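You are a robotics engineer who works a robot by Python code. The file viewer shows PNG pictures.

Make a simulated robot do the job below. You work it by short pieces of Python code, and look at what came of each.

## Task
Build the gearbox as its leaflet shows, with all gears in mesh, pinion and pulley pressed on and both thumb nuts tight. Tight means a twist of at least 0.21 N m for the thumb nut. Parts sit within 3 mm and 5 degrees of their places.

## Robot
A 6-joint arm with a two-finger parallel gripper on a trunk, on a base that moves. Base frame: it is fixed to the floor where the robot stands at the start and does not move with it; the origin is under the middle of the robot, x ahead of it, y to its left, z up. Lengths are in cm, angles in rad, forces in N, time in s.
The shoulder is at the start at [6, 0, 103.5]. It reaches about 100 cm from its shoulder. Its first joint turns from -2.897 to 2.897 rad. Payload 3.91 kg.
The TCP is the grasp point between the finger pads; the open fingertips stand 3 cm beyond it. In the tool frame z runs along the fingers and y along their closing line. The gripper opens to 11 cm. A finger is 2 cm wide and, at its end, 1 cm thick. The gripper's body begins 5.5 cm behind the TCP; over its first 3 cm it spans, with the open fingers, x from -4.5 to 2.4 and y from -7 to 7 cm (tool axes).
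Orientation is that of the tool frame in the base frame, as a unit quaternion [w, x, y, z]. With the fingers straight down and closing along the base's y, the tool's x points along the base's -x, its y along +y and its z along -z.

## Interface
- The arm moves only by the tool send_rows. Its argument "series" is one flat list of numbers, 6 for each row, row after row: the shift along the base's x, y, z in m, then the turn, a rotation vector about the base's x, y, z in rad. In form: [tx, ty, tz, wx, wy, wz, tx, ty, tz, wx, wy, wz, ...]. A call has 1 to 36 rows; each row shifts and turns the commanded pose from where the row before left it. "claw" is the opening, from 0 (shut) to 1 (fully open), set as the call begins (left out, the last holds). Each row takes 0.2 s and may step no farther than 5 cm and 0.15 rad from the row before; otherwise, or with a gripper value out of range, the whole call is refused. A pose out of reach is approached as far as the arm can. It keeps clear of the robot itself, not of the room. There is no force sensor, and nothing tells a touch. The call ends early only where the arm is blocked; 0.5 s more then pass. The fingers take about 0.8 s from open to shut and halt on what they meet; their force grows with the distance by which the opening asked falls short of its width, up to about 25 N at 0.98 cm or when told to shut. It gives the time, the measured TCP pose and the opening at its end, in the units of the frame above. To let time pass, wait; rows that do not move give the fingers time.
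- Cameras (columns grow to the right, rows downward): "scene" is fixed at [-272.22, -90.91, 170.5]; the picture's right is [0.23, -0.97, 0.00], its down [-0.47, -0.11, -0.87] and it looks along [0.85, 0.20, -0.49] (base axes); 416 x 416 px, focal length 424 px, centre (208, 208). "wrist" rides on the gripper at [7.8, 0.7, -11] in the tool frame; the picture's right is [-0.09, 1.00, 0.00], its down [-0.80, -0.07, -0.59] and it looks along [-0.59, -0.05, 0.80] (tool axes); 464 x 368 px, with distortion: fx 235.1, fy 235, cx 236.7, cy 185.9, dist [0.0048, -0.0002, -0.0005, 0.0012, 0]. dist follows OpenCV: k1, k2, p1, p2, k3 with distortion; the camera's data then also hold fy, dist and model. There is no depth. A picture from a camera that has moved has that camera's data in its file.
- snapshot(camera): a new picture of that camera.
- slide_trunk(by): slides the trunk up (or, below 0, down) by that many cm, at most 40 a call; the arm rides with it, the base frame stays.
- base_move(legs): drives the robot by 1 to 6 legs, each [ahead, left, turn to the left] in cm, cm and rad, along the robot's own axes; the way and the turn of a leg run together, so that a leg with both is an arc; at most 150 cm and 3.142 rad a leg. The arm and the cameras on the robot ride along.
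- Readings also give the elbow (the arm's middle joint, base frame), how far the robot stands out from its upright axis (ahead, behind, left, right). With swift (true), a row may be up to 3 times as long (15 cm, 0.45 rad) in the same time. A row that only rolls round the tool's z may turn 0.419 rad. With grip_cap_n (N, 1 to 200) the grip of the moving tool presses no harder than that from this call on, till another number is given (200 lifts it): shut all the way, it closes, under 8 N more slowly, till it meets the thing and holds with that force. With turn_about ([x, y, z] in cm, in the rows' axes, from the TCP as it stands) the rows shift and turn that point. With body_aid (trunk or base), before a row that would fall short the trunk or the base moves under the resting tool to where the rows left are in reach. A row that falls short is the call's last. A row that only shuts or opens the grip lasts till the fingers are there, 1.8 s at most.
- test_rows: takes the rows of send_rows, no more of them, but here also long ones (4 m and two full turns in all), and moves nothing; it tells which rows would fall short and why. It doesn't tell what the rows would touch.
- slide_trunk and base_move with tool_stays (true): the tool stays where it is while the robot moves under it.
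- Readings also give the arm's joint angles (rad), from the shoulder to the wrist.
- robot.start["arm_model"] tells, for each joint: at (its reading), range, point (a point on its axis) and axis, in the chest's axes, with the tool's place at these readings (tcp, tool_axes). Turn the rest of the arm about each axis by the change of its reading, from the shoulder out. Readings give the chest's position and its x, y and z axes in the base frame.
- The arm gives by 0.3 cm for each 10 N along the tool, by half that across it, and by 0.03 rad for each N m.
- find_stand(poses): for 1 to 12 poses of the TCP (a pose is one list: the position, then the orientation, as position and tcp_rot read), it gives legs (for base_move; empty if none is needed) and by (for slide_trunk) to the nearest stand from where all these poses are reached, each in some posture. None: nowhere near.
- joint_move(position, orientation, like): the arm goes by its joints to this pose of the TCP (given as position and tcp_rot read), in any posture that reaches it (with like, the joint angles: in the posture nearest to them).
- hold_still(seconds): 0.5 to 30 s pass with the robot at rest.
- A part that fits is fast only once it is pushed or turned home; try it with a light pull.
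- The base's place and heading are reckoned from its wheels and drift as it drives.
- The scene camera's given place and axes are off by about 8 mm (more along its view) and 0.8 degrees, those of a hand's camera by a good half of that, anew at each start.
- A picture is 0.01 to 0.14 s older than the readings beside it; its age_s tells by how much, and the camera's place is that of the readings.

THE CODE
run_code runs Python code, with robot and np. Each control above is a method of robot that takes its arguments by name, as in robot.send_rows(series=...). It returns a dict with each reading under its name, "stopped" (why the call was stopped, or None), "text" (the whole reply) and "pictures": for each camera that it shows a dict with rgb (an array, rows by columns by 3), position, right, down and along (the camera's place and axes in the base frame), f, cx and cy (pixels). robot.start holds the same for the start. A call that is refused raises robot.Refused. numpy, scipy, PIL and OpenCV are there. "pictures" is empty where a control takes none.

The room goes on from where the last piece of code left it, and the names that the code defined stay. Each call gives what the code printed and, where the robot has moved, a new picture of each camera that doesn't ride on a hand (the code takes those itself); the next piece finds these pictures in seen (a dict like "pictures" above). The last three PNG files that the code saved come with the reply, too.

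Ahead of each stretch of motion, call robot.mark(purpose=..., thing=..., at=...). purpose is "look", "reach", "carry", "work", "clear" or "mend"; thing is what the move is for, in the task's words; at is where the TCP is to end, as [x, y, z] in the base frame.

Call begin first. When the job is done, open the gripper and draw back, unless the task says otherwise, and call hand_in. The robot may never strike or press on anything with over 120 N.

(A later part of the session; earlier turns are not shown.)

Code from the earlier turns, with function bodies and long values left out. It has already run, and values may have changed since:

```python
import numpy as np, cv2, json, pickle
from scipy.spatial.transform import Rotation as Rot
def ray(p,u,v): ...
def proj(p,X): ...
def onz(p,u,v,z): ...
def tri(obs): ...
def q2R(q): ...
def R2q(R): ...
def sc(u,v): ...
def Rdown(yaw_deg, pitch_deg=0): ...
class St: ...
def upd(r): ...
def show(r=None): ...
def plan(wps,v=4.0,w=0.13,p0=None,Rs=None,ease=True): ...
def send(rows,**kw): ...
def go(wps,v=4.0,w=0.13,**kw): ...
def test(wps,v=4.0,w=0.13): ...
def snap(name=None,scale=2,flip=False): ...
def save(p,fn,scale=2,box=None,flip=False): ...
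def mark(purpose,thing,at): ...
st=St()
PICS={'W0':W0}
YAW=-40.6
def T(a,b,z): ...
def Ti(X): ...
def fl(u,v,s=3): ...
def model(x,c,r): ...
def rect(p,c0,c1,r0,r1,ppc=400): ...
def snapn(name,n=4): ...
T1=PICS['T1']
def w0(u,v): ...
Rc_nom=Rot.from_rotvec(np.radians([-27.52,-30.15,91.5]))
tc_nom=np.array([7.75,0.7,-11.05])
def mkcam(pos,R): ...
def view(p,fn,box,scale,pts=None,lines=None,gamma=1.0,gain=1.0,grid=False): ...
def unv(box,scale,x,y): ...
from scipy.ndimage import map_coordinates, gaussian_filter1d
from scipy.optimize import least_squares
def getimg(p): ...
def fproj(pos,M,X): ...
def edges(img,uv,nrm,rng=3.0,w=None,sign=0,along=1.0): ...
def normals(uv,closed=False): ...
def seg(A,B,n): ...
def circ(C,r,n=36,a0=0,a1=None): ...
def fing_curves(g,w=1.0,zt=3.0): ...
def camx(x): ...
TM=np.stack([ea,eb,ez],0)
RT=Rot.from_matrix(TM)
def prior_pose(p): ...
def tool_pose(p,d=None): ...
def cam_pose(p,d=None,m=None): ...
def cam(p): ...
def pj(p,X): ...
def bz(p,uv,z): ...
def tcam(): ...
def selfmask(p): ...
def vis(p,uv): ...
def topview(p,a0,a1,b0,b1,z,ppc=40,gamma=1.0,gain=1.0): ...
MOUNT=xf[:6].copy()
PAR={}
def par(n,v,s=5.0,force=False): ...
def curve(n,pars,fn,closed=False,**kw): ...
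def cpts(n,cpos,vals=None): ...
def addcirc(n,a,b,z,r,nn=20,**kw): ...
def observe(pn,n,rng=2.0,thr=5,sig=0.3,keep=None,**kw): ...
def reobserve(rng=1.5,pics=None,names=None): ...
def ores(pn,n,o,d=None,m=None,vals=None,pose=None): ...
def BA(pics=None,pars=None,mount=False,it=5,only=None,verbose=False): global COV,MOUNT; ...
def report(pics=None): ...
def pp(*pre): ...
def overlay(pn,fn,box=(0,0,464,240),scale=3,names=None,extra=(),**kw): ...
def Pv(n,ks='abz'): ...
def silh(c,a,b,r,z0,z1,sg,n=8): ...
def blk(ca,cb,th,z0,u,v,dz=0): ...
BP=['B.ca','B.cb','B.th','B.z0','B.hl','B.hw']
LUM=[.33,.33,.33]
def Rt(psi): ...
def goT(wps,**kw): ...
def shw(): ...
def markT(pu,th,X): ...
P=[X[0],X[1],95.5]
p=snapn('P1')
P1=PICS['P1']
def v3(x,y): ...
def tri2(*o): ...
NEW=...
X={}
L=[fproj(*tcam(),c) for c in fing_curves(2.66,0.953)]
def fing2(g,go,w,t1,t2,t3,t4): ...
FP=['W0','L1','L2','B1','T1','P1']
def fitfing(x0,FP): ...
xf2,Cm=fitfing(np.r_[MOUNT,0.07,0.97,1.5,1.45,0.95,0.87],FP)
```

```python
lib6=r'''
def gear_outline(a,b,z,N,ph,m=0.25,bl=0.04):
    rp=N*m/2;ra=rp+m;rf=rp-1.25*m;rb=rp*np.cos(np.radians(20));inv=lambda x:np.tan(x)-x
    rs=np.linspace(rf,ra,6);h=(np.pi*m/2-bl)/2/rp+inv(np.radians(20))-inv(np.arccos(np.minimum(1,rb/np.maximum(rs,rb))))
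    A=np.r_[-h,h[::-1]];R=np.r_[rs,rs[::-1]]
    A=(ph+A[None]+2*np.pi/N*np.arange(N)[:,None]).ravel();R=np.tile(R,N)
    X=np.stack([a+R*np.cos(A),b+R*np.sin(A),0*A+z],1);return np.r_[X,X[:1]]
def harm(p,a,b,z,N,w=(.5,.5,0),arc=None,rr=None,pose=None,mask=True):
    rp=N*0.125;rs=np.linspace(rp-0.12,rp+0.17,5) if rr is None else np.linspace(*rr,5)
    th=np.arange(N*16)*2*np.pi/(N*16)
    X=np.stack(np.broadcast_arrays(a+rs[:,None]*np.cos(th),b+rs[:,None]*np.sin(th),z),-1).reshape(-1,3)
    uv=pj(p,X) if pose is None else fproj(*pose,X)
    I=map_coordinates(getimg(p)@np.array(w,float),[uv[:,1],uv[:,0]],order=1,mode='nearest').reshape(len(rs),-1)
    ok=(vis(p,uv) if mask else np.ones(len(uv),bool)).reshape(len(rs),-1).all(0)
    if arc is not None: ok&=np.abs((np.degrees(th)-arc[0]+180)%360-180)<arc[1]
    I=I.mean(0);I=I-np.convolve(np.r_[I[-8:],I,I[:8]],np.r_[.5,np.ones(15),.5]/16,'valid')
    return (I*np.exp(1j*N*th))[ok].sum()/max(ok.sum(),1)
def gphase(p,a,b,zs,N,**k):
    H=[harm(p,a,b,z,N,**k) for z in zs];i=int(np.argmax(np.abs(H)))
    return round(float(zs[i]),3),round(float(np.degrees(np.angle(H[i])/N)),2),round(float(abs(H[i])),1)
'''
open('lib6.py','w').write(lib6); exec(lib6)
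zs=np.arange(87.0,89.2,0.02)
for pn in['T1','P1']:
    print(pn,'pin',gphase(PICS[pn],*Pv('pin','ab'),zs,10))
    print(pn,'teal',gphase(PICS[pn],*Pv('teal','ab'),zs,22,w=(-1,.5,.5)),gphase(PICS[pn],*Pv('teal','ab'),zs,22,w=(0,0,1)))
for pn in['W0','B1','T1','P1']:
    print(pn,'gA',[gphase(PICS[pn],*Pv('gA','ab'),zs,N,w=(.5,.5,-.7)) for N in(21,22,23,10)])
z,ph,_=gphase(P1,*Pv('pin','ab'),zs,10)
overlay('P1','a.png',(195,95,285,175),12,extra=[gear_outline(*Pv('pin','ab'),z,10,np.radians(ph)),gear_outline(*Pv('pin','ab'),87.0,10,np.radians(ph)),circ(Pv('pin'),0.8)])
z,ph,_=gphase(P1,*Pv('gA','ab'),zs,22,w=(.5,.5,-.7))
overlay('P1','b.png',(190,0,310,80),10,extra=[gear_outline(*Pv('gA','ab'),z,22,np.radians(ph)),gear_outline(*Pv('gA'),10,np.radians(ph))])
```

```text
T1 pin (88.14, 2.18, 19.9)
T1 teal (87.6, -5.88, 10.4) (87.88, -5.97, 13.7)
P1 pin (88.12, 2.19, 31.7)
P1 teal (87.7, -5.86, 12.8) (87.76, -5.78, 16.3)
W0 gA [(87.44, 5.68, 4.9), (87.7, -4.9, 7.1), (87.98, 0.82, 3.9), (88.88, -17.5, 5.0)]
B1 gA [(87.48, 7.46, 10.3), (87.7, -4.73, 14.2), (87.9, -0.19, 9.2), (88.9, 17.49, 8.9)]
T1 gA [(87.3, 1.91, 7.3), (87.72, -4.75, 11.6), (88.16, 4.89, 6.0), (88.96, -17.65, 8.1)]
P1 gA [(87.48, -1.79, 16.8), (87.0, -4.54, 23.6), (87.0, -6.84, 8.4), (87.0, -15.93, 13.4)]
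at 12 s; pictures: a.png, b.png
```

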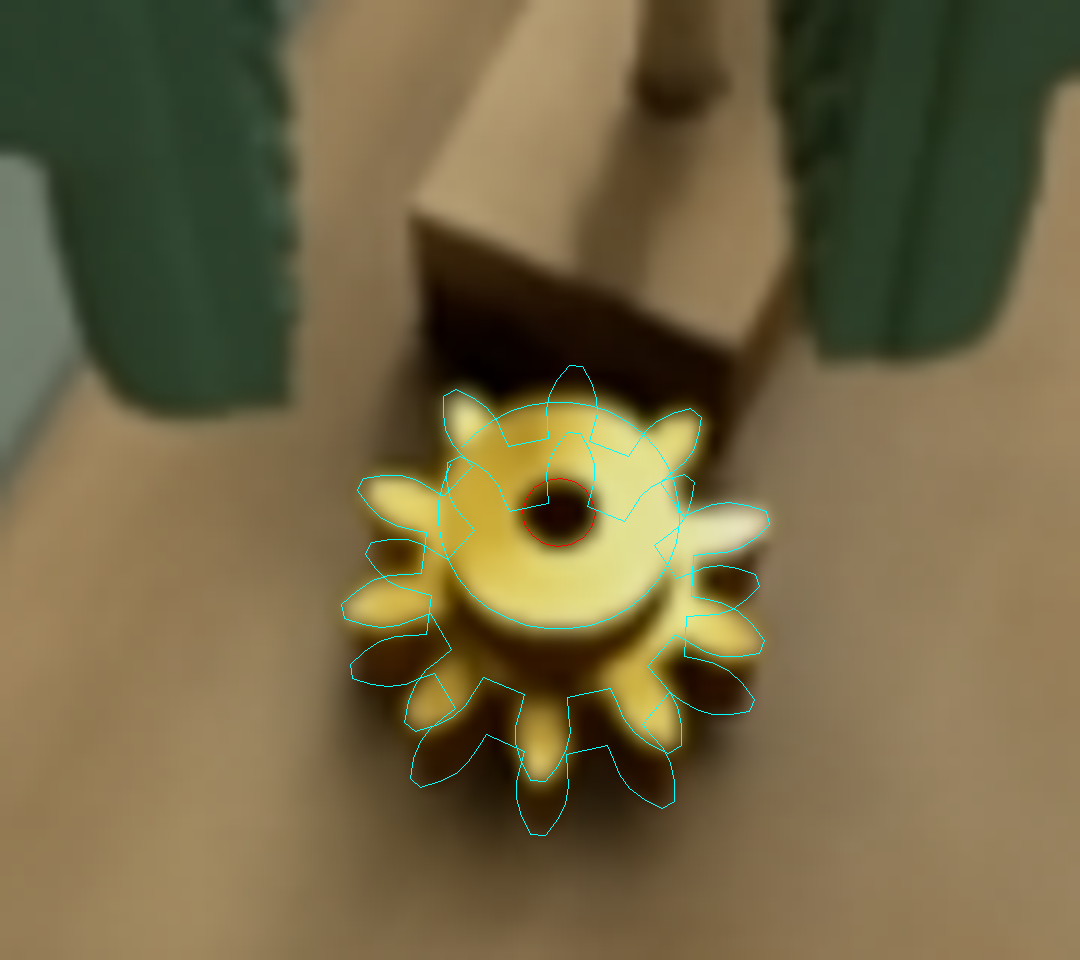

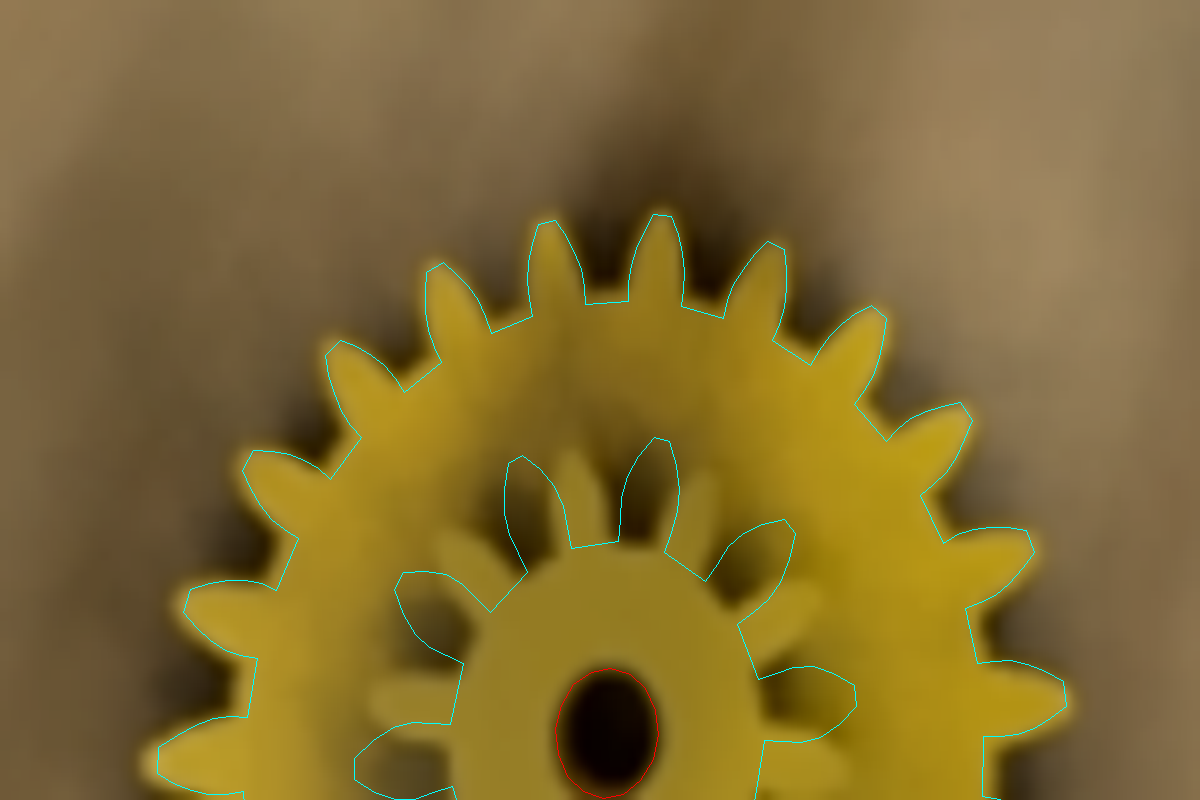

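```python
AM=robot.start['arm_model']
def fk(q,rd):
    Tm=np.eye(4)
    for i in range(7):
        ax=np.array(AM['axis'][i],float)
        if np.linalg.norm(ax)<0.5: continue
        R=Rot.from_rotvec(ax/np.linalg.norm(ax)*(q[i]-AM['at'][i])).as_matrix();pt=np.array(AM['point'][i])
        A=np.eye(4);A[:3,:3]=R;A[:3,3]=pt-R@pt;Tm=Tm@A
    t=Tm[:3,:3]@AM['tcp']+Tm[:3,3];R=Tm[:3,:3]@np.array(AM['tool_axes']).T
    C=np.array(rd['chest axes']).T
    return TM@(C@t+np.array([0.07,0,103.48])),RT*Rot.from_matrix(C@R)
def errs(pn):
    p=PICS[pn];t,R=tool_pose(p)
    Rc=Rot.from_matrix(np.stack([p['right'],p['down'],p['along']],1))*Rc_nom.inv()
    print(pn,'est-cmd',t-Ti(p['cp']),np.round((R*(RT*p['cR']).inv()).as_rotvec(degrees=True),2),'tcp-est',Ti(p['tcp'])-t,'cam-est',Ti(p['position']-Rc.apply(tc_nom))-t,end=' ')
    if 'rd' in p:
        tf,Rf=fk(p['rd']['joint angles'],p['rd']);print('fk-est',tf-t,np.round((Rf*(RT*p['cR']).inv()).as_rotvec(degrees=True),2),p['rd']['chest position'],p['rd']['chest axes'][2])
    else: print()
for pn in PICS: errs(pn)
```

```text
W0 est-cmd [0.03  0.073 0.123] [-0.   -0.04 -0.  ] tcp-est [-0.03  -0.073 -0.123] cam-est [-0.02   0.078  0.022] 
L1 est-cmd [0.026 0.34  0.047] [-0.16  0.13  0.08] tcp-est [ 0.058  0.067 -0.004] cam-est [-0.057 -0.057  0.006] 
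L2 est-cmd [0.022 0.226 0.074] [-0.13 -0.13  0.14] tcp-est [-0.03   0.025  0.022] cam-est [ 0.027 -0.027 -0.027] fk-est [-0.088 -0.184  0.069] [-0.08 -0.17  0.05] [0.19, 0.05, 103.45] [0.0019, -0.0002, 1.0]
B1 est-cmd [-0.107 -0.142  0.044] [-0.09 -0.11  0.01] tcp-est [ 0.056  0.021 -0.104] cam-est [0.036 0.009 0.111] fk-est [-0.086  0.098  0.05 ] [-0.05 -0.13  0.06] [0.15, -0.06, 103.55] [0.0013, -0.0005, 1.0]
T1 est-cmd [-0.071  0.147  0.38 ] [ 0.03 -0.11  0.03] tcp-est [ 0.004  0.05  -0.03 ] cam-est [-0.022 -0.096  0.062] fk-est [-0.057  0.072  0.004] [-0.07 -0.02 -0.05] [-0.14, -0.14, 103.65] [0.0005, -0.0013, 1.0]
P1 est-cmd [-0.113 -0.006  0.197] [-0.07  0.39  0.03] tcp-est [ 0.085 -0.051 -0.007] cam-est [-0.102  0.038  0.075] fk-est [-0.074  0.116  0.001] [-0.02  0.33  0.04] [-0.11, -0.17, 103.65] [0.0008, -0.0015, 1.0]
at 12 s; pictures: none, as the robot has not moved
```

```python
def track(pn,names,rng=2.5,free=(),quiet=False,thr=2.5):
    for n in names: observe(pn,n,rng,thr=thr)
    for i in range(2):
        BA([pn],list(free),it=3,only=None if free else [pn]); reobserve(1.5,[pn])
    BA([pn],list(free),it=3,only=None if free else [pn])
    if not quiet:
        report([pn]);p=PICS[pn];t,R=tool_pose(p)
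        print(pn,'tool',t,'est-cmd',t-Ti(p['cp']),np.round((R*(RT*p['cR']).inv()).as_rotvec(degrees=True),2))
def intool(pn,X):
    t,R=tool_pose(PICS[pn]);return R.inv().apply(np.array(X)-t)
goT([([59.126+0.11,-9.604,91.15],-60)],v=2.2); shw()
p=snapn('P2'); track('P2',['pin','teal','n2','w2','blue'])
print(intool('P2',Pv('pin')))
overlay('P2','a.png')
```

```text
t 13.1 cmd [59.236 -9.604 91.15 ] meas-cmd [-0.151  0.136  0.12 ] rot [-0.06  0.36  0.05] gap 2.66 q [0.831, 0.836, 0.0, 1.325, -0.002, 0.986, 0.927] 
P2 d [-0.073 -0.024  0.006] [0.   0.05 0.03] pin:16/0.16 teal:16/0.12 n2:15/0.33 w2:24/0.11
P2 tool [59.035 -9.419 91.294] est-cmd [-0.201  0.185  0.144] [-0.09  0.35  0.1 ]
[-0.21   0.     2.301]
at 13 s; pictures: scene, a.png
```

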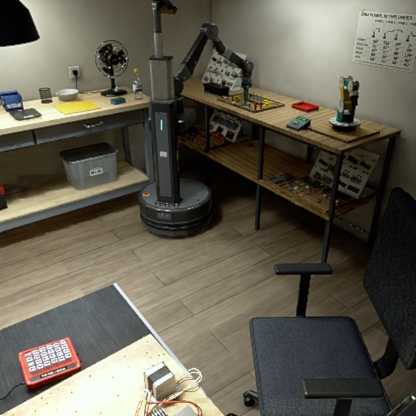

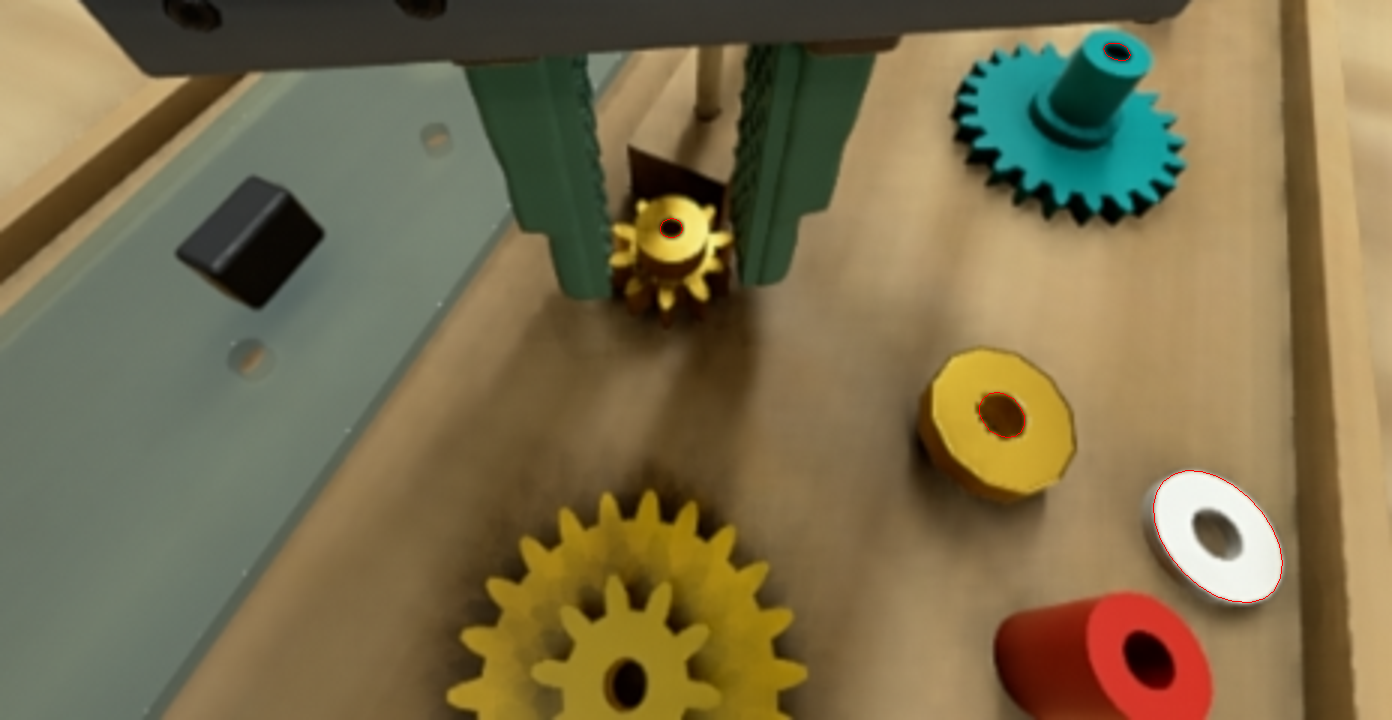

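```python
def grip(c=0.0,n=1,**kw):
    r=send([[0]*6]*n,claw=c,**kw); shw(); return r
grip(0)
p=snapn('P3'); track('P3',['teal','n2','w2','gA','red'])
overlay('P3','a.png')
```

```text
t 13.9 cmd [59.236 -9.604 91.15 ] meas-cmd [-0.202  0.118  0.15 ] rot [-0.34  0.06 -0.02] gap 1.5 q [0.829, 0.833, 0.0, 1.332, -0.007, 0.976, 0.93] 
P3 d [-0.009 -0.034  0.001] [-0.07  0.03  0.05] teal:16/0.11 n2:16/0.42 w2:24/0.15 gA:14/0.60 red:16/0.34
P3 tool [58.978 -9.449 91.308] est-cmd [-0.258  0.155  0.158] [-0.36  0.04  0.06]
at 14 s; pictures: scene, a.png
```

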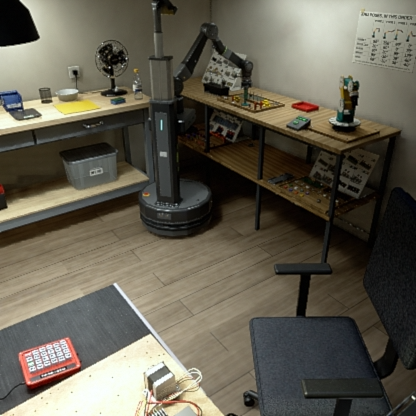

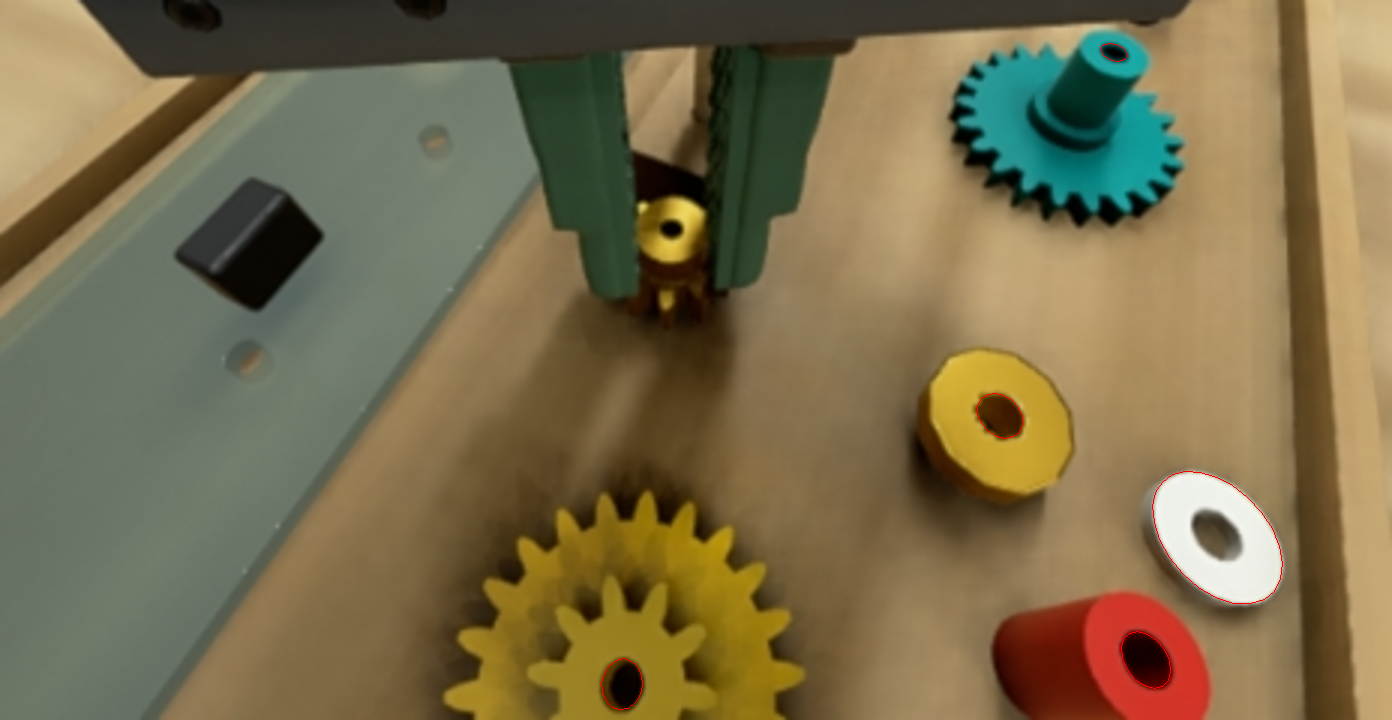

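```python
def Bk(u,v,dz=0): return blk(*[PAR[k] for k in BP[:4]],u,v,dz)
PSI=np.degrees(PAR['B.th'])
M=Bk(1.2,6.4);print(M,PSI)
markT('carry','pinion',[M[0],M[1],97.5])
goT([([59.2,-8.5,96],-60),([59.2,-2,100.5],-50),([59.0,13,103],-22),([M[0]+0.1,M[1],102.8],PSI)]); shw()
p=snapn('P4'); track('P4',['H1','H2','H3','H4','Bfar','Bnear','Bleft'])
overlay('P4','a.png',gamma=0.7)
```

```text
[57.285 29.256 92.966] 1.3669825828560433
t 17.7 cmd [ 57.385  29.256 102.8  ] meas-cmd [0.157 0.202 0.03 ] rot [ 0.04 -0.11  0.23] gap 1.5 q [0.148, 0.738, 0.0, 1.126, -0.002, 1.276, 0.536] 
P4 d [-0.024 -0.095  0.044] [-0.04 -0.03 -0.  ] H1:15/0.34 H2:16/0.17 H3:16/0.17 H4:16/0.18 Bfar:18/0.24 Bnear:16/0.43 Bleft:12/0.21
P4 tool [ 57.48   29.368 102.844] est-cmd [0.096 0.112 0.044] [-0.04 -0.17  0.19]
at 18 s; pictures: scene, a.png
```

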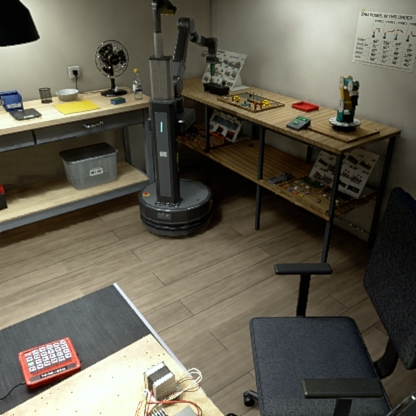

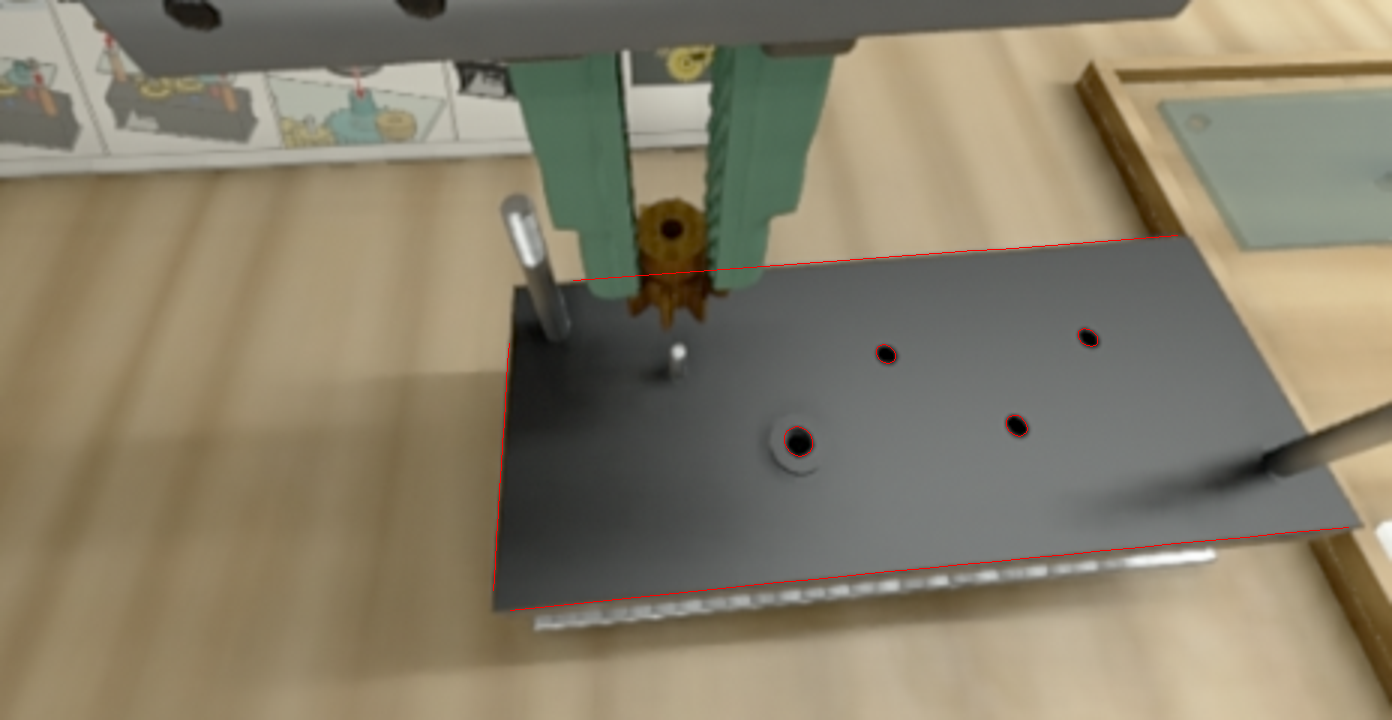

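```python
def handcirc(pn,x,y,z,r,w=LUM,sign=1,rng=2.5,arc=None,thr=2.5,n=24):
    p=PICS[pn];v=np.array([x,y,r],float)
    for g in(rng,1.5,1.2):
        uv=fproj(*tcam(),circ([v[0],v[1],z],v[2],n));nr=normals(uv,True)
        if ((uv-uv.mean(0))*nr).sum()<0: nr=-nr
        e,m,_=edges(getimg(p),uv,nr,g,w=w,sign=sign,along=0);ok=m>thr
        if arc is not None: ok&=arc(np.arange(n)*360/n)
        f=lambda v:((fproj(*tcam(),circ([v[0],v[1],z],v[2],n))-e)*nr).sum(1)[ok]
        v=least_squares(f,v,loss='soft_l1',f_scale=0.3).x
    print('hand',pn,v,ok.sum(),np.round(f(v).std(),2)); return np.array([v[0],v[1],z])
def fromtool(pn,X):
    t,R=tool_pose(PICS[pn]);return t+R.apply(X)
P4=PICS['P4']
for pn in['P2','P3','P4']: hp=handcirc(pn,-0.21,0,2.3,0.24)
Xm,e=tri2(('W0',w0(391,356)),('B1',fl(503,770)),('P4',v3(679,351)));print(Xm,e)
addcirc('mot',*Xm,0.2,16,w=LUM,sign=-1)
for pn in['W0','B1','P4']: observe(pn,'mot',2,thr=2)
XL,e=tri2(('W0',w0(409,415)),('B1',fl(322,655)),('P4',v3(517,204)));print(XL,e)
XR,e=tri2(('W0',w0(221,266)),('B1',fl(1147,781)));print(XR,e)
for i in range(2): BA(mount=True); reobserve(1.5)
BA(mount=True);report();pp('B','H','mot','pin');print(MOUNT)
def Bi(X):
    d=np.array(X)[:2]-Pv('B',['ca','cb']);th=PAR['B.th'];return np.array([d[0]*np.cos(th)+d[1]*np.sin(th),-d[0]*np.sin(th)+d[1]*np.cos(th)])
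for n in['mot','H1','H2','H3','H4']: print(n,Bi(Pv(n,'ab')))
print(Bi(XL),Bi(XR))
overlay('P4','a.png',(180,75,310,185),10,gamma=0.6,extra=[circ([*Pv('mot','ab'),PAR['B.z0']],0.2),circ([*Pv('H1','ab'),PAR['B.z0']],0.8),circ(Pv('H1'),0.8),gear_outline(*fromtool('P4',hp+[0,0,2.0]),10,np.radians(2.2+60+PSI))])
```

```text
hand P2 [-0.217 -0.002  0.249] 24 0.07
hand P3 [-0.195 -0.003  0.247] 24 0.05
hand P4 [-0.193 -0.002  0.259] 24 0.09
[57.358 29.196 94.351] [0.11386970812756743, 0.11191301987770859, 0.002459138294859682]
[ 58.758  32.88  100.019] [0.21566253969806837, 0.16494191435974984, 0.09593573824424526]
[ 53.628  12.88  100.241] [0.02421185450019873, 0.024211854500201475]
W0 d [0.021 0.01  0.061] [ 0.   -0.    0.01] Bfar:15/0.09 Bnear:23/0.29 Bleft:12/0.11 Bright:10/0.61 H2:16/0.21 H3:16/0.20 H4:16/0.17 H1:16/0.46 gA:16/0.13 w1:24/0.14 n1:16/0.10 n2:16/0.22 red:16/0.28 mot:16/0.31
B1 d [-0.034  0.015 -0.011] [-0.04  0.03 -0.02] Bfar:21/0.14 Bnear:22/0.29 Bleft:12/0.08 Bright:11/0.12 H2:16/0.08 H3:16/0.06 H4:16/0.09 H1:16/0.25 gA:16/0.18 w1:24/0.37 n1:16/0.17 mot:16/0.23
T1 d [ 0.01   0.03  -0.016] [ 0.02 -0.01 -0.04] Bfar:3/0.06 Bright:12/0.09 gA:16/0.21 w1:24/0.14 n1:16/0.16 n2:16/0.16 red:16/0.18 pin:16/0.23 teal:16/0.12 blue:16/0.08 w2:24/0.09
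P1 d [ 0.039  0.021 -0.041] [ 0.02 -0.03 -0.02] pin:16/0.12 teal:16/0.09 blue:16/0.07 w2:24/0.13 gA:10/0.10 n2:16/0.33 red:16/0.08
P2 d [-0.044 -0.006 -0.011] [ 0.02  0.02 -0.  ] pin:16/0.09 teal:16/0.09 n2:15/0.21 w2:24/0.11
P3 d [ 0.017 -0.013 -0.021] [-0.06  0.    0.04] teal:16/0.08 n2:16/0.35 w2:24/0.13 gA:13/0.25 red:16/0.16
P4 d [-0.009 -0.057  0.039] [-0.03 -0.02  0.01] H1:16/0.28 H2:16/0.10 H3:16/0.11 H4:16/0.10 Bfar:18/0.22 Bnear:18/0.28 Bleft:12/0.19 mot:16/0.25
B.ca=56.272(0.052)  B.cb=22.869(0.042)  B.th=0.025(0.002)  B.z0=92.945(0.073)  B.hl=11.464(0.022)  B.hw=4.457(0.010)  H.r=0.295(0.004)  H2.a=57.455(0.053)  H2.b=22.899(0.041)  H3.a=55.140(0.049)  H3.b=19.651(0.039)  H4.a=57.612(0.050)  H4.b=16.510(0.038)  H1.a=55.003(0.057)  H1.b=26.033(0.044)  H1.z=93.262(0.100)  H1.r=0.391(0.007)  pin.a=59.157(0.046)  pin.b=-9.589(0.051)  pin.z=88.982(0.089)  pin.r=0.244(0.006)  mot.a=57.284(0.066)  mot.b=29.268(0.048)  mot.z=94.562(0.108)  mot.r=0.195(0.007)
[-0.046 -0.135  0.162  0.003 -0.001  0.   ]
mot [1.169 6.372]
H1 [-1.19   3.195]
H2 [1.183 0.001]
H3 [-1.211 -3.189]
H4 [ 1.183 -6.39 ]
[2.733 9.946] [-2.891 -9.92 ]
at 18 s; pictures: a.png
```

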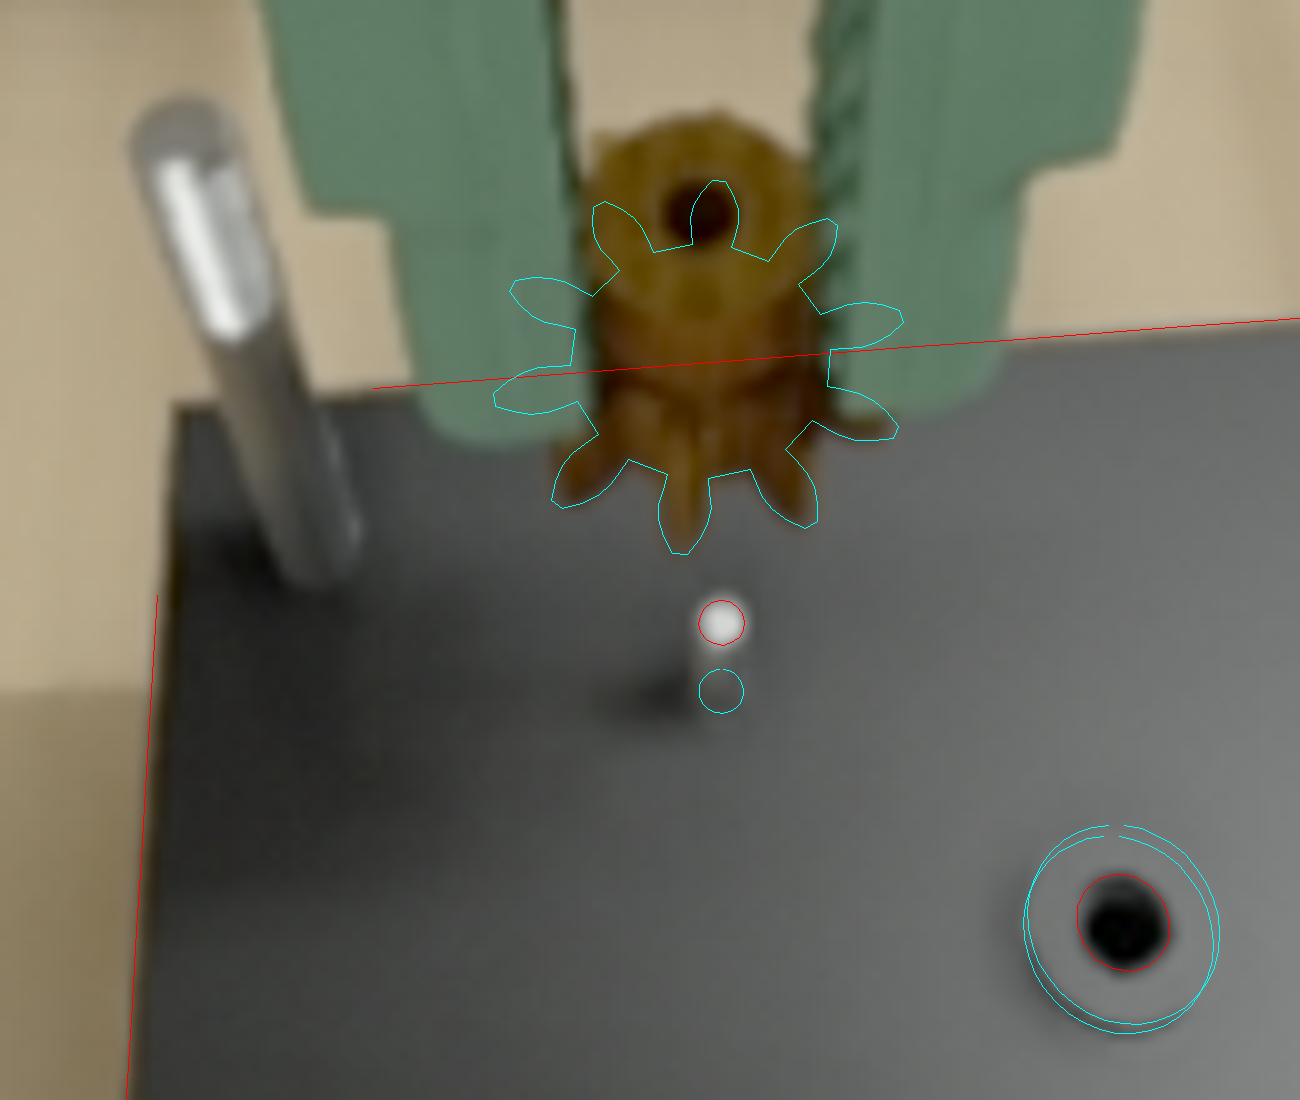

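```python
UV=dict(mot=(1.2,6.4),H1=(-1.2,3.2),H2=(1.2,0),H3=(-1.2,-3.2),H4=(1.2,-6.4))
par('G.ca',56.26,force=True);par('G.cb',22.87,force=True)
GP=['G.ca','G.cb','B.th','B.z0']
def Bk(u,v,dz=0): return blk(*[PAR[k] for k in GP],u,v,dz)
def Bi(X):
    d=np.array(X)[:2]-Pv('G',['ca','cb']);th=PAR['B.th'];return np.array([d[0]*np.cos(th)+d[1]*np.sin(th),-d[0]*np.sin(th)+d[1]*np.cos(th)])
def bcirc(n,uv,dz,r,nn=16,**kw):
    ps=[]
    for k,v in(('dz',dz),('r',r)):
        if isinstance(v,str): ps.append(v)
        else: par(n+'.'+k,v,force=True,s=0.3 if v!=0 else 1e-4);ps.append(n+'.'+k)
    curve(n,GP+ps,lambda c,ca,cb,th,z,dz,r:circ(blk(ca,cb,th,z,*uv,dz),r,nn),True,**kw)
for n in UV:
    for k in 'abz': PAR.pop(n+'.'+k,None)
for n in['H2','H3','H4']: bcirc(n,UV[n],0,'H.r',w=LUM,sign=1)
bcirc('H1',UV['H1'],0.3,0.39,w=LUM,sign=1);bcirc('mot',UV['mot'],1.6,0.2,w=LUM,sign=-1)
BA(mount=True);pp('B','G','H','mot');print(MOUNT)
def aim(pn,Xt,target,psi=None,level=True):
    """commanded pose that brings tool point Xt to target, from the pose seen in picture pn"""
    p=PICS[pn];t,R=tool_pose(p)
    Rw=R if psi is None else RT*Rt(psi)
    tw=np.array(target)-Rw.apply(Xt)
    return Ti(p['cp'])+tw-t, RT.inv()*(Rw*R.inv())*RT*p['cR']
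def where(pn,Xt,target):
    d=fromtool(pn,Xt)-np.array(target);print(pn,'part-target',d);return d
hb=hp+[0,0,2.0]
P,R=aim('P4',hb,Bk(*UV['mot'],1.6+0.3),PSI);print(P)
goT([(P,R)],v=2);shw()
p=snapn('P5'); track('P5',['H1','H2','H3','H4','Bfar','Bnear','Bleft']);where('P5',hb,Bk(*UV['mot'],1.6))
overlay('P5','a.png',gamma=0.7)
```

```text
B.ca=56.289(0.049)  B.cb=22.886(0.038)  B.th=0.024(0.001)  B.z0=92.905(0.062)  B.hl=11.483(0.013)  B.hw=4.465(0.007)  H.r=0.296(0.004)  H1.r=0.391(0.007)  mot.r=0.198(0.007)  G.ca=56.278(0.048)  G.cb=22.883(0.038)  H2.dz=0.000(0.000)  H3.dz=-0.000(0.000)  H4.dz=0.000(0.000)  H1.dz=0.366(0.036)  mot.dz=1.572(0.031)
[-0.05  -0.134  0.166  0.003 -0.001  0.   ]
[57.015 29.132 99.06 ]
t 18.5 cmd [57.015 29.132 99.06 ] meas-cmd [-0.078  0.124  0.1  ] rot [-0.1  -0.31  0.18] gap 1.5 q [0.147, 0.766, 0.0, 1.192, -0.002, 1.182, 0.539] 
P5 d [ 0.002 -0.048 -0.057] [ 0.01 -0.02  0.05] H1:16/0.35 H2:16/0.11 H3:16/0.13 H4:16/0.12 Bfar:15/0.14 Bnear:22/0.37 Bleft:12/0.23
P5 tool [56.972 29.185 99.124] est-cmd [-0.044  0.054  0.064] [-0.07 -0.33  0.3 ]
P5 part-target [-0.144 -0.125  0.319]
at 18 s; pictures: scene, a.png
```

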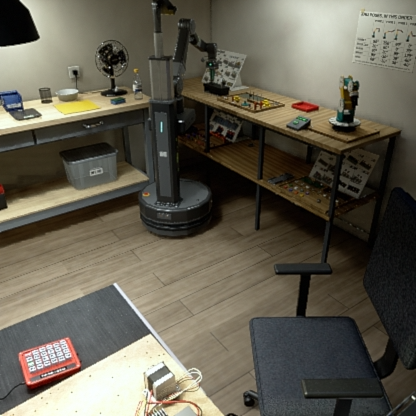

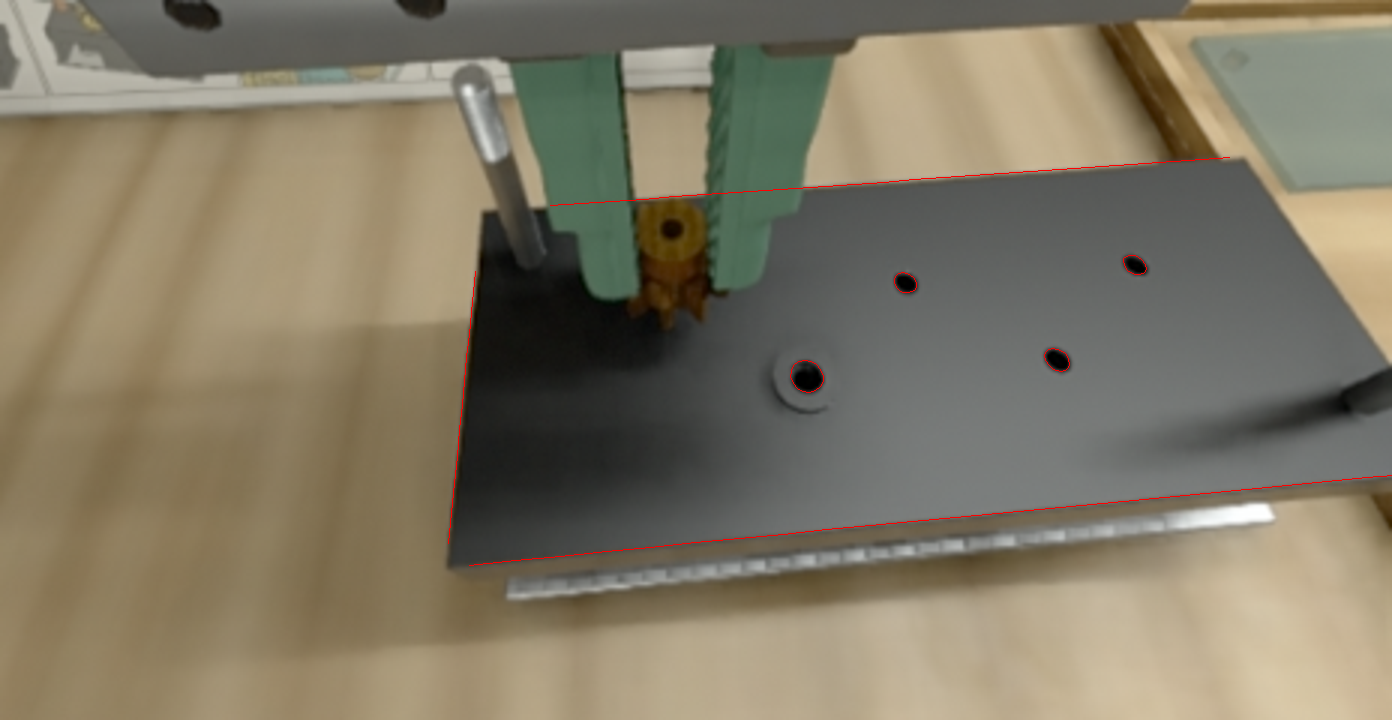

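```python
BN=['H1','H2','H3','H4','Bfar','Bnear','Bleft']
P,R=aim('P5',hb,Bk(*UV['mot'],1.6+0.15));print(P)
goT([(P,R)],v=2);shw()
p=snapn('P6'); track('P6',BN);where('P6',hb,Bk(*UV['mot'],1.6))
```

```text
[57.159 29.257 98.891]
t 18.9 cmd [57.159 29.257 98.891] meas-cmd [ 0.032  0.072 -0.021] rot [-0.14 -0.21  0.18] gap 1.5 q [0.145, 0.771, 0.0, 1.187, -0.002, 1.182, 0.539] 
P6 d [-0.059 -0.069  0.003] [-0.02 -0.02  0.07] H1:15/0.34 H2:16/0.14 H3:16/0.19 H4:16/0.14 Bfar:16/0.12 Bnear:21/0.34 Bleft:12/0.18
P6 tool [57.119 29.292 98.919] est-cmd [-0.04   0.035  0.028] [-0.07 -0.26  0.31]
P6 part-target [-0.002 -0.018  0.114]
at 19 s; pictures: scene
```

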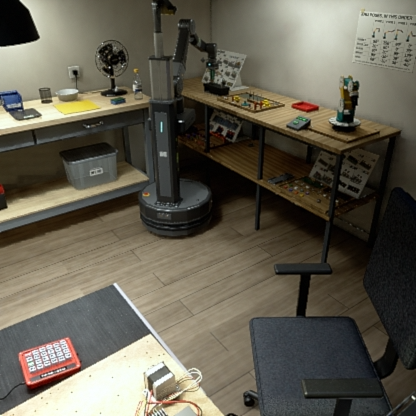

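```python
def rel(d,**kw):
    P=Ti(st.p)+np.array(d,float); r=goT([(P,None)],**kw); shw(); return r
markT('work','pinion',[57.15,29.26,97.2])
rel([0,0.015,-1.2],v=0.4)
p=snapn('P7'); track('P7',BN);h=handcirc('P7',*hp,0.25);where('P7',hb,Bk(*UV['mot'],0))
overlay('P7','a.png',(130,80,330,240),6,gamma=0.7)
```

```text
t 20.0 cmd [57.159 29.272 97.691] meas-cmd [0.048 0.084 0.199] rot [-0.14 -0.21  0.18] gap 1.49 q [0.145, 0.787, 0.0, 1.196, -0.003, 1.159, 0.541] 
P7 d [ 0.016 -0.034 -0.048] [-0.03 -0.03  0.1 ] H1:15/0.23 H2:16/0.17 H3:16/0.19 H4:16/0.18 Bfar:16/0.12 Bnear:20/0.42 Bleft:12/0.16
P7 tool [57.13  29.342 97.826] est-cmd [-0.029  0.07   0.136] [-0.15 -0.25  0.28]
hand P7 [-0.194 -0.004  0.259] 24 0.08
P7 part-target [0.008 0.026 0.621]
at 20 s; pictures: scene, a.png
```

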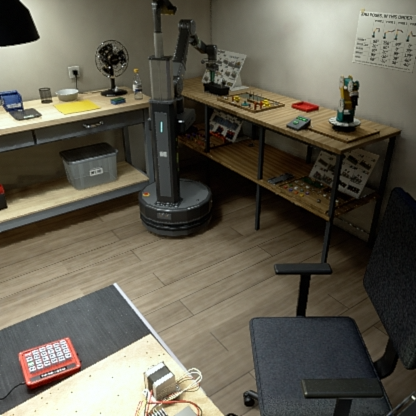

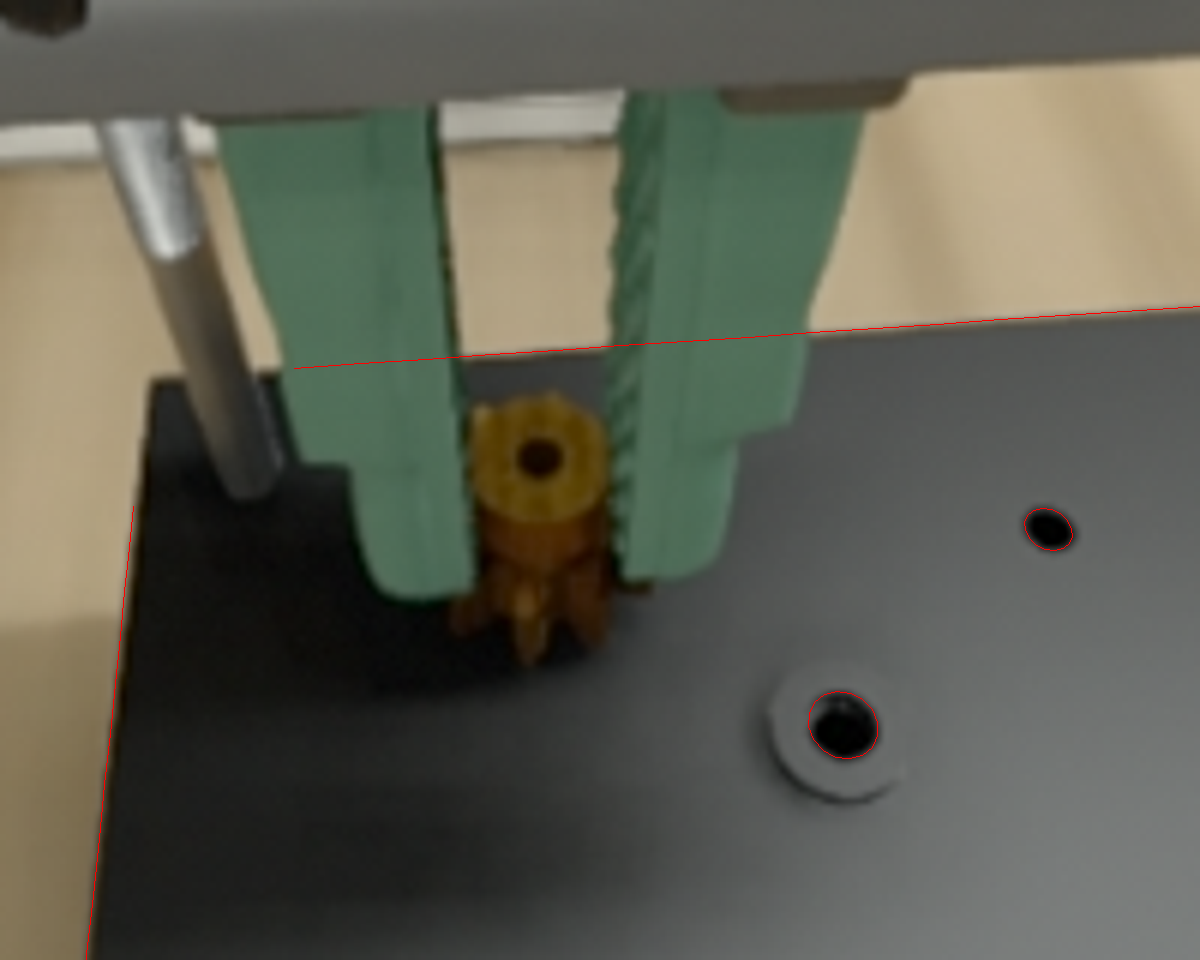

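```python
rel([0,0,-1.2],v=0.3)
p=snapn('P8'); track('P8',BN);h=handcirc('P8',*hp,0.25);where('P8',hb,Bk(*UV['mot'],0))
overlay('P8','a.png',(130,80,330,240),6,gamma=0.7)
```

```text
t 21.1 cmd [57.159 29.272 96.491] meas-cmd [-0.037 -0.002  0.849] rot [-0.06 -0.42  0.04] gap 1.51 q [0.145, 0.794, 0.0, 1.201, -0.003, 1.143, 0.546] 
P8 d [-0.014 -0.006  0.033] [ 0.01 -0.02  0.06] H1:15/0.24 H2:16/0.17 H3:16/0.18 H4:16/0.19 Bfar:15/0.11 Bnear:20/0.38 Bleft:12/0.18
P8 tool [57.096 29.305 97.35 ] est-cmd [-0.064  0.033  0.86 ] [ 0.01 -0.52  0.08]
hand P8 [-0.232 -0.005  0.262] 24 0.1
P8 part-target [-0.006 -0.     0.146]
at 21 s; pictures: scene, a.png
```

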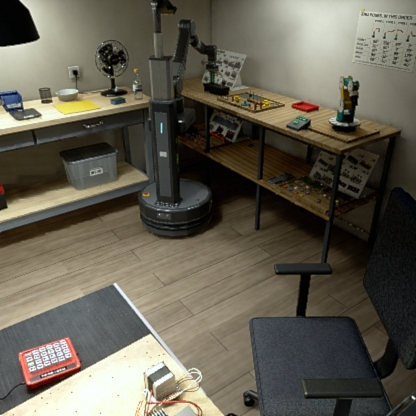

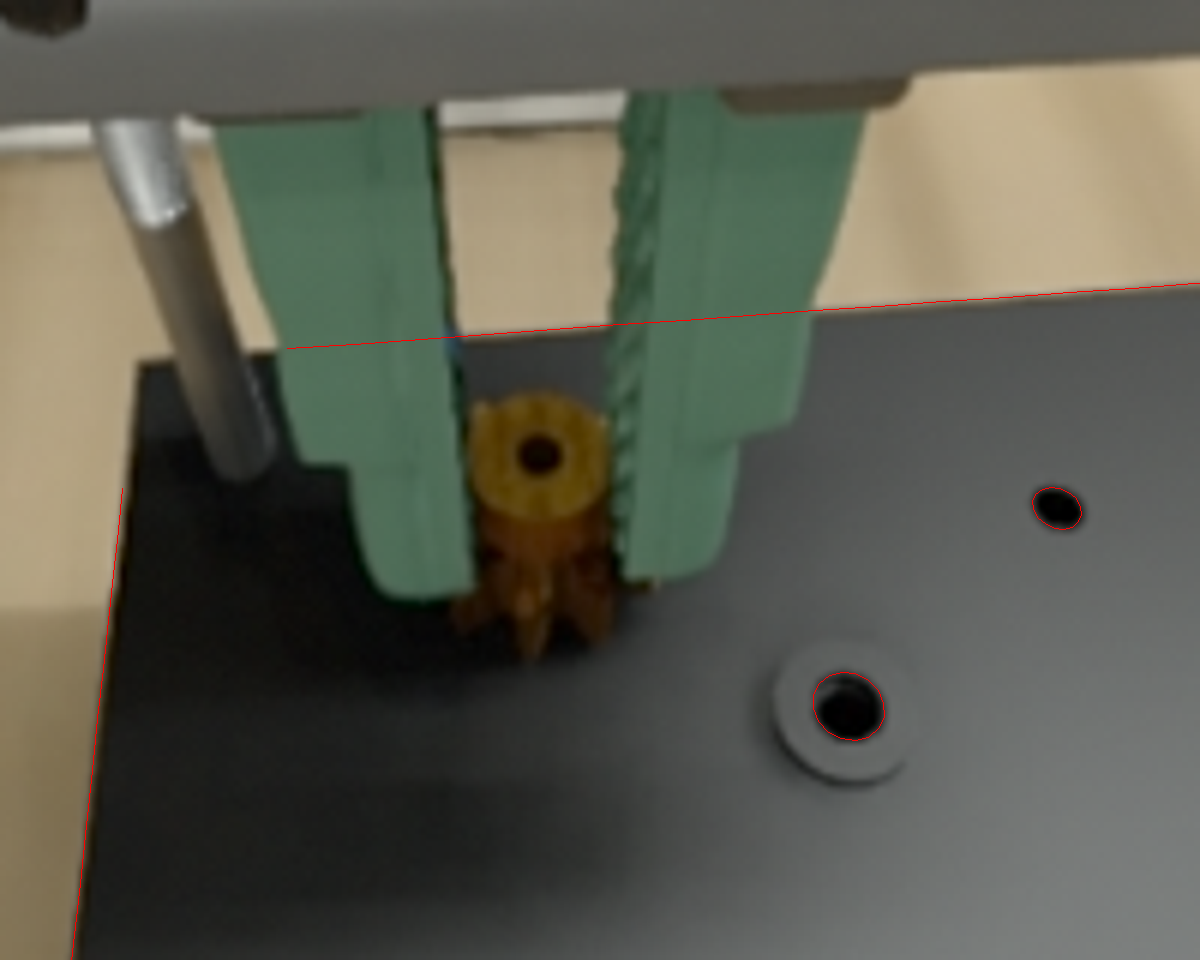

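```python
def pinz(pn):
    p=PICS[pn];h=handcirc(pn,*hp,0.25);uv=fproj(*tcam(),h)[0]
    o,d=ray(cam(p),*uv);M=Bk(*UV['mot']);s=(M[0]-o[0])/d[0];X=o+s*d;print('pinion top above block',X[2]-PAR['B.z0'],'b off',X[1]-M[1])
pinz('P8')
rel([0,0,-0.45],v=0.25)
p=snapn('P9'); track('P9',BN);pinz('P9');where('P9',hb,Bk(*UV['mot'],0))
```

```text
hand P8 [-0.232 -0.005  0.262] 24 0.1
pinion top above block 2.1801126960424853 b off -0.002669028064865131
t 21.7 cmd [57.159 29.272 96.041] meas-cmd [0.023 0.036 1.199] rot [-0.06 -0.42  0.04] gap 1.5 q [0.147, 0.798, 0.0, 1.199, -0.002, 1.141, 0.543] 
P9 d [-0.028 -0.015  0.015] [ 0.02 -0.01  0.06] H1:15/0.24 H2:16/0.15 H3:16/0.23 H4:16/0.18 Bfar:16/0.31 Bnear:20/0.39 Bleft:12/0.13
P9 tool [57.116 29.307 97.231] est-cmd [-0.043  0.035  1.19 ] [ 0.02 -0.42  0.06]
hand P9 [-0.292 -0.01   0.266] 24 0.14
pinion top above block 2.184943887258868 b off -0.0004843440408421884
P9 part-target [0.006 0.003 0.027]
at 22 s; pictures: scene
```

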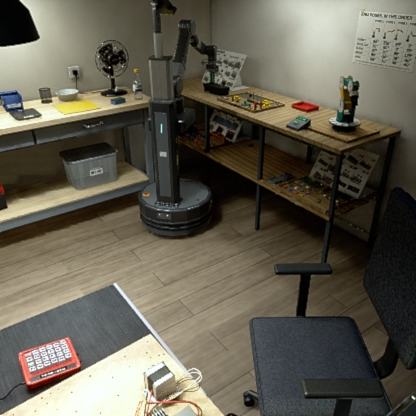

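```python
rel([0,0,1.35],v=0.6)
p=snapn('P10'); track('P10',BN);pinz('P10');where('P10',hb,Bk(*UV['mot'],0))
```

```text
t 22.7 cmd [57.159 29.272 97.391] meas-cmd [ 0.045  0.042 -0.151] rot [-0.11  0.05  0.08] gap 1.5 q [0.145, 0.792, 0.0, 1.201, 0.0, 1.148, 0.543] 
P10 d [ 0.008 -0.048 -0.006] [ 0.02 -0.02  0.01] H1:15/0.26 H2:16/0.13 H3:16/0.20 H4:16/0.14 Bfar:15/0.16 Bnear:20/0.41 Bleft:12/0.13
P10 tool [57.133 29.312 97.232] est-cmd [-0.026  0.04  -0.159] [-0.07 -0.08  0.05]
hand P10 [-0.292 -0.01   0.266] 24 0.15
pinion top above block 2.1929687785775798 b off 0.0015582907912161659
P10 part-target [-0.001  0.001  0.027]
at 23 s; pictures: scene
```

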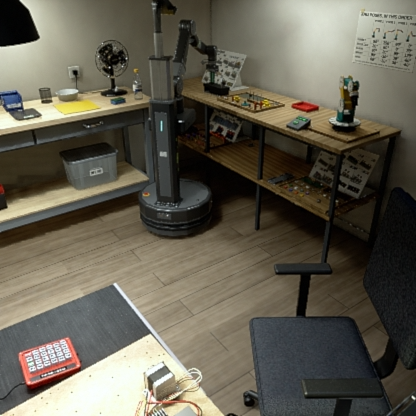

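```python
S1,e=tri2(*NEW['s1']);S1b,e=tri2(*NEW['s1b']);print(S1,S1b)
markT('clear','pinion',[57.3,28,100.5])
send([[0,0,-0.0015,0,0,0],[0]*6],claw=2.3/11);shw()
markT('reach','shaft 1',[S1[0],S1[1],93.3])
goT([([57.2,29.2,99.8],PSI,2.6),([58,24,101],PSI),([59.5,-9,101],PSI),([S1[0],S1[1],99],PSI,2.5)]);shw()
p=snapn('S1a'); track('S1a',['teal','n2','gA','blue'])
overlay('S1a','a.png')
```

```text
[ 59.838 -13.064  94.866] [ 59.829 -13.09   88.775]
t 23.7 cmd [57.159 29.272 97.241] meas-cmd [-0.129 -0.094 -0.041] rot [-0.11  0.05  0.08] gap 2.29 q [0.147, 0.791, 0.0, 1.204, 0.0, 1.148, 0.543] 
t 27.5 cmd [ 59.838 -13.064  99.   ] meas-cmd [-0.088  0.162  0.05 ] rot [-0.02  0.36 -0.14] gap 2.29 q [0.89, 0.757, 0.0, 1.21, -0.002, 1.176, -0.201] 
S1a d [-0.009 -0.107 -0.029] [-0.01 -0.02 -0.14] teal:10/0.14 n2:7/0.21 gA:16/0.15
S1a tool [ 59.698 -12.985  99.081] est-cmd [-0.14   0.079  0.081] [-0.02  0.2  -0.25]
at 28 s; pictures: scene, a.png
```

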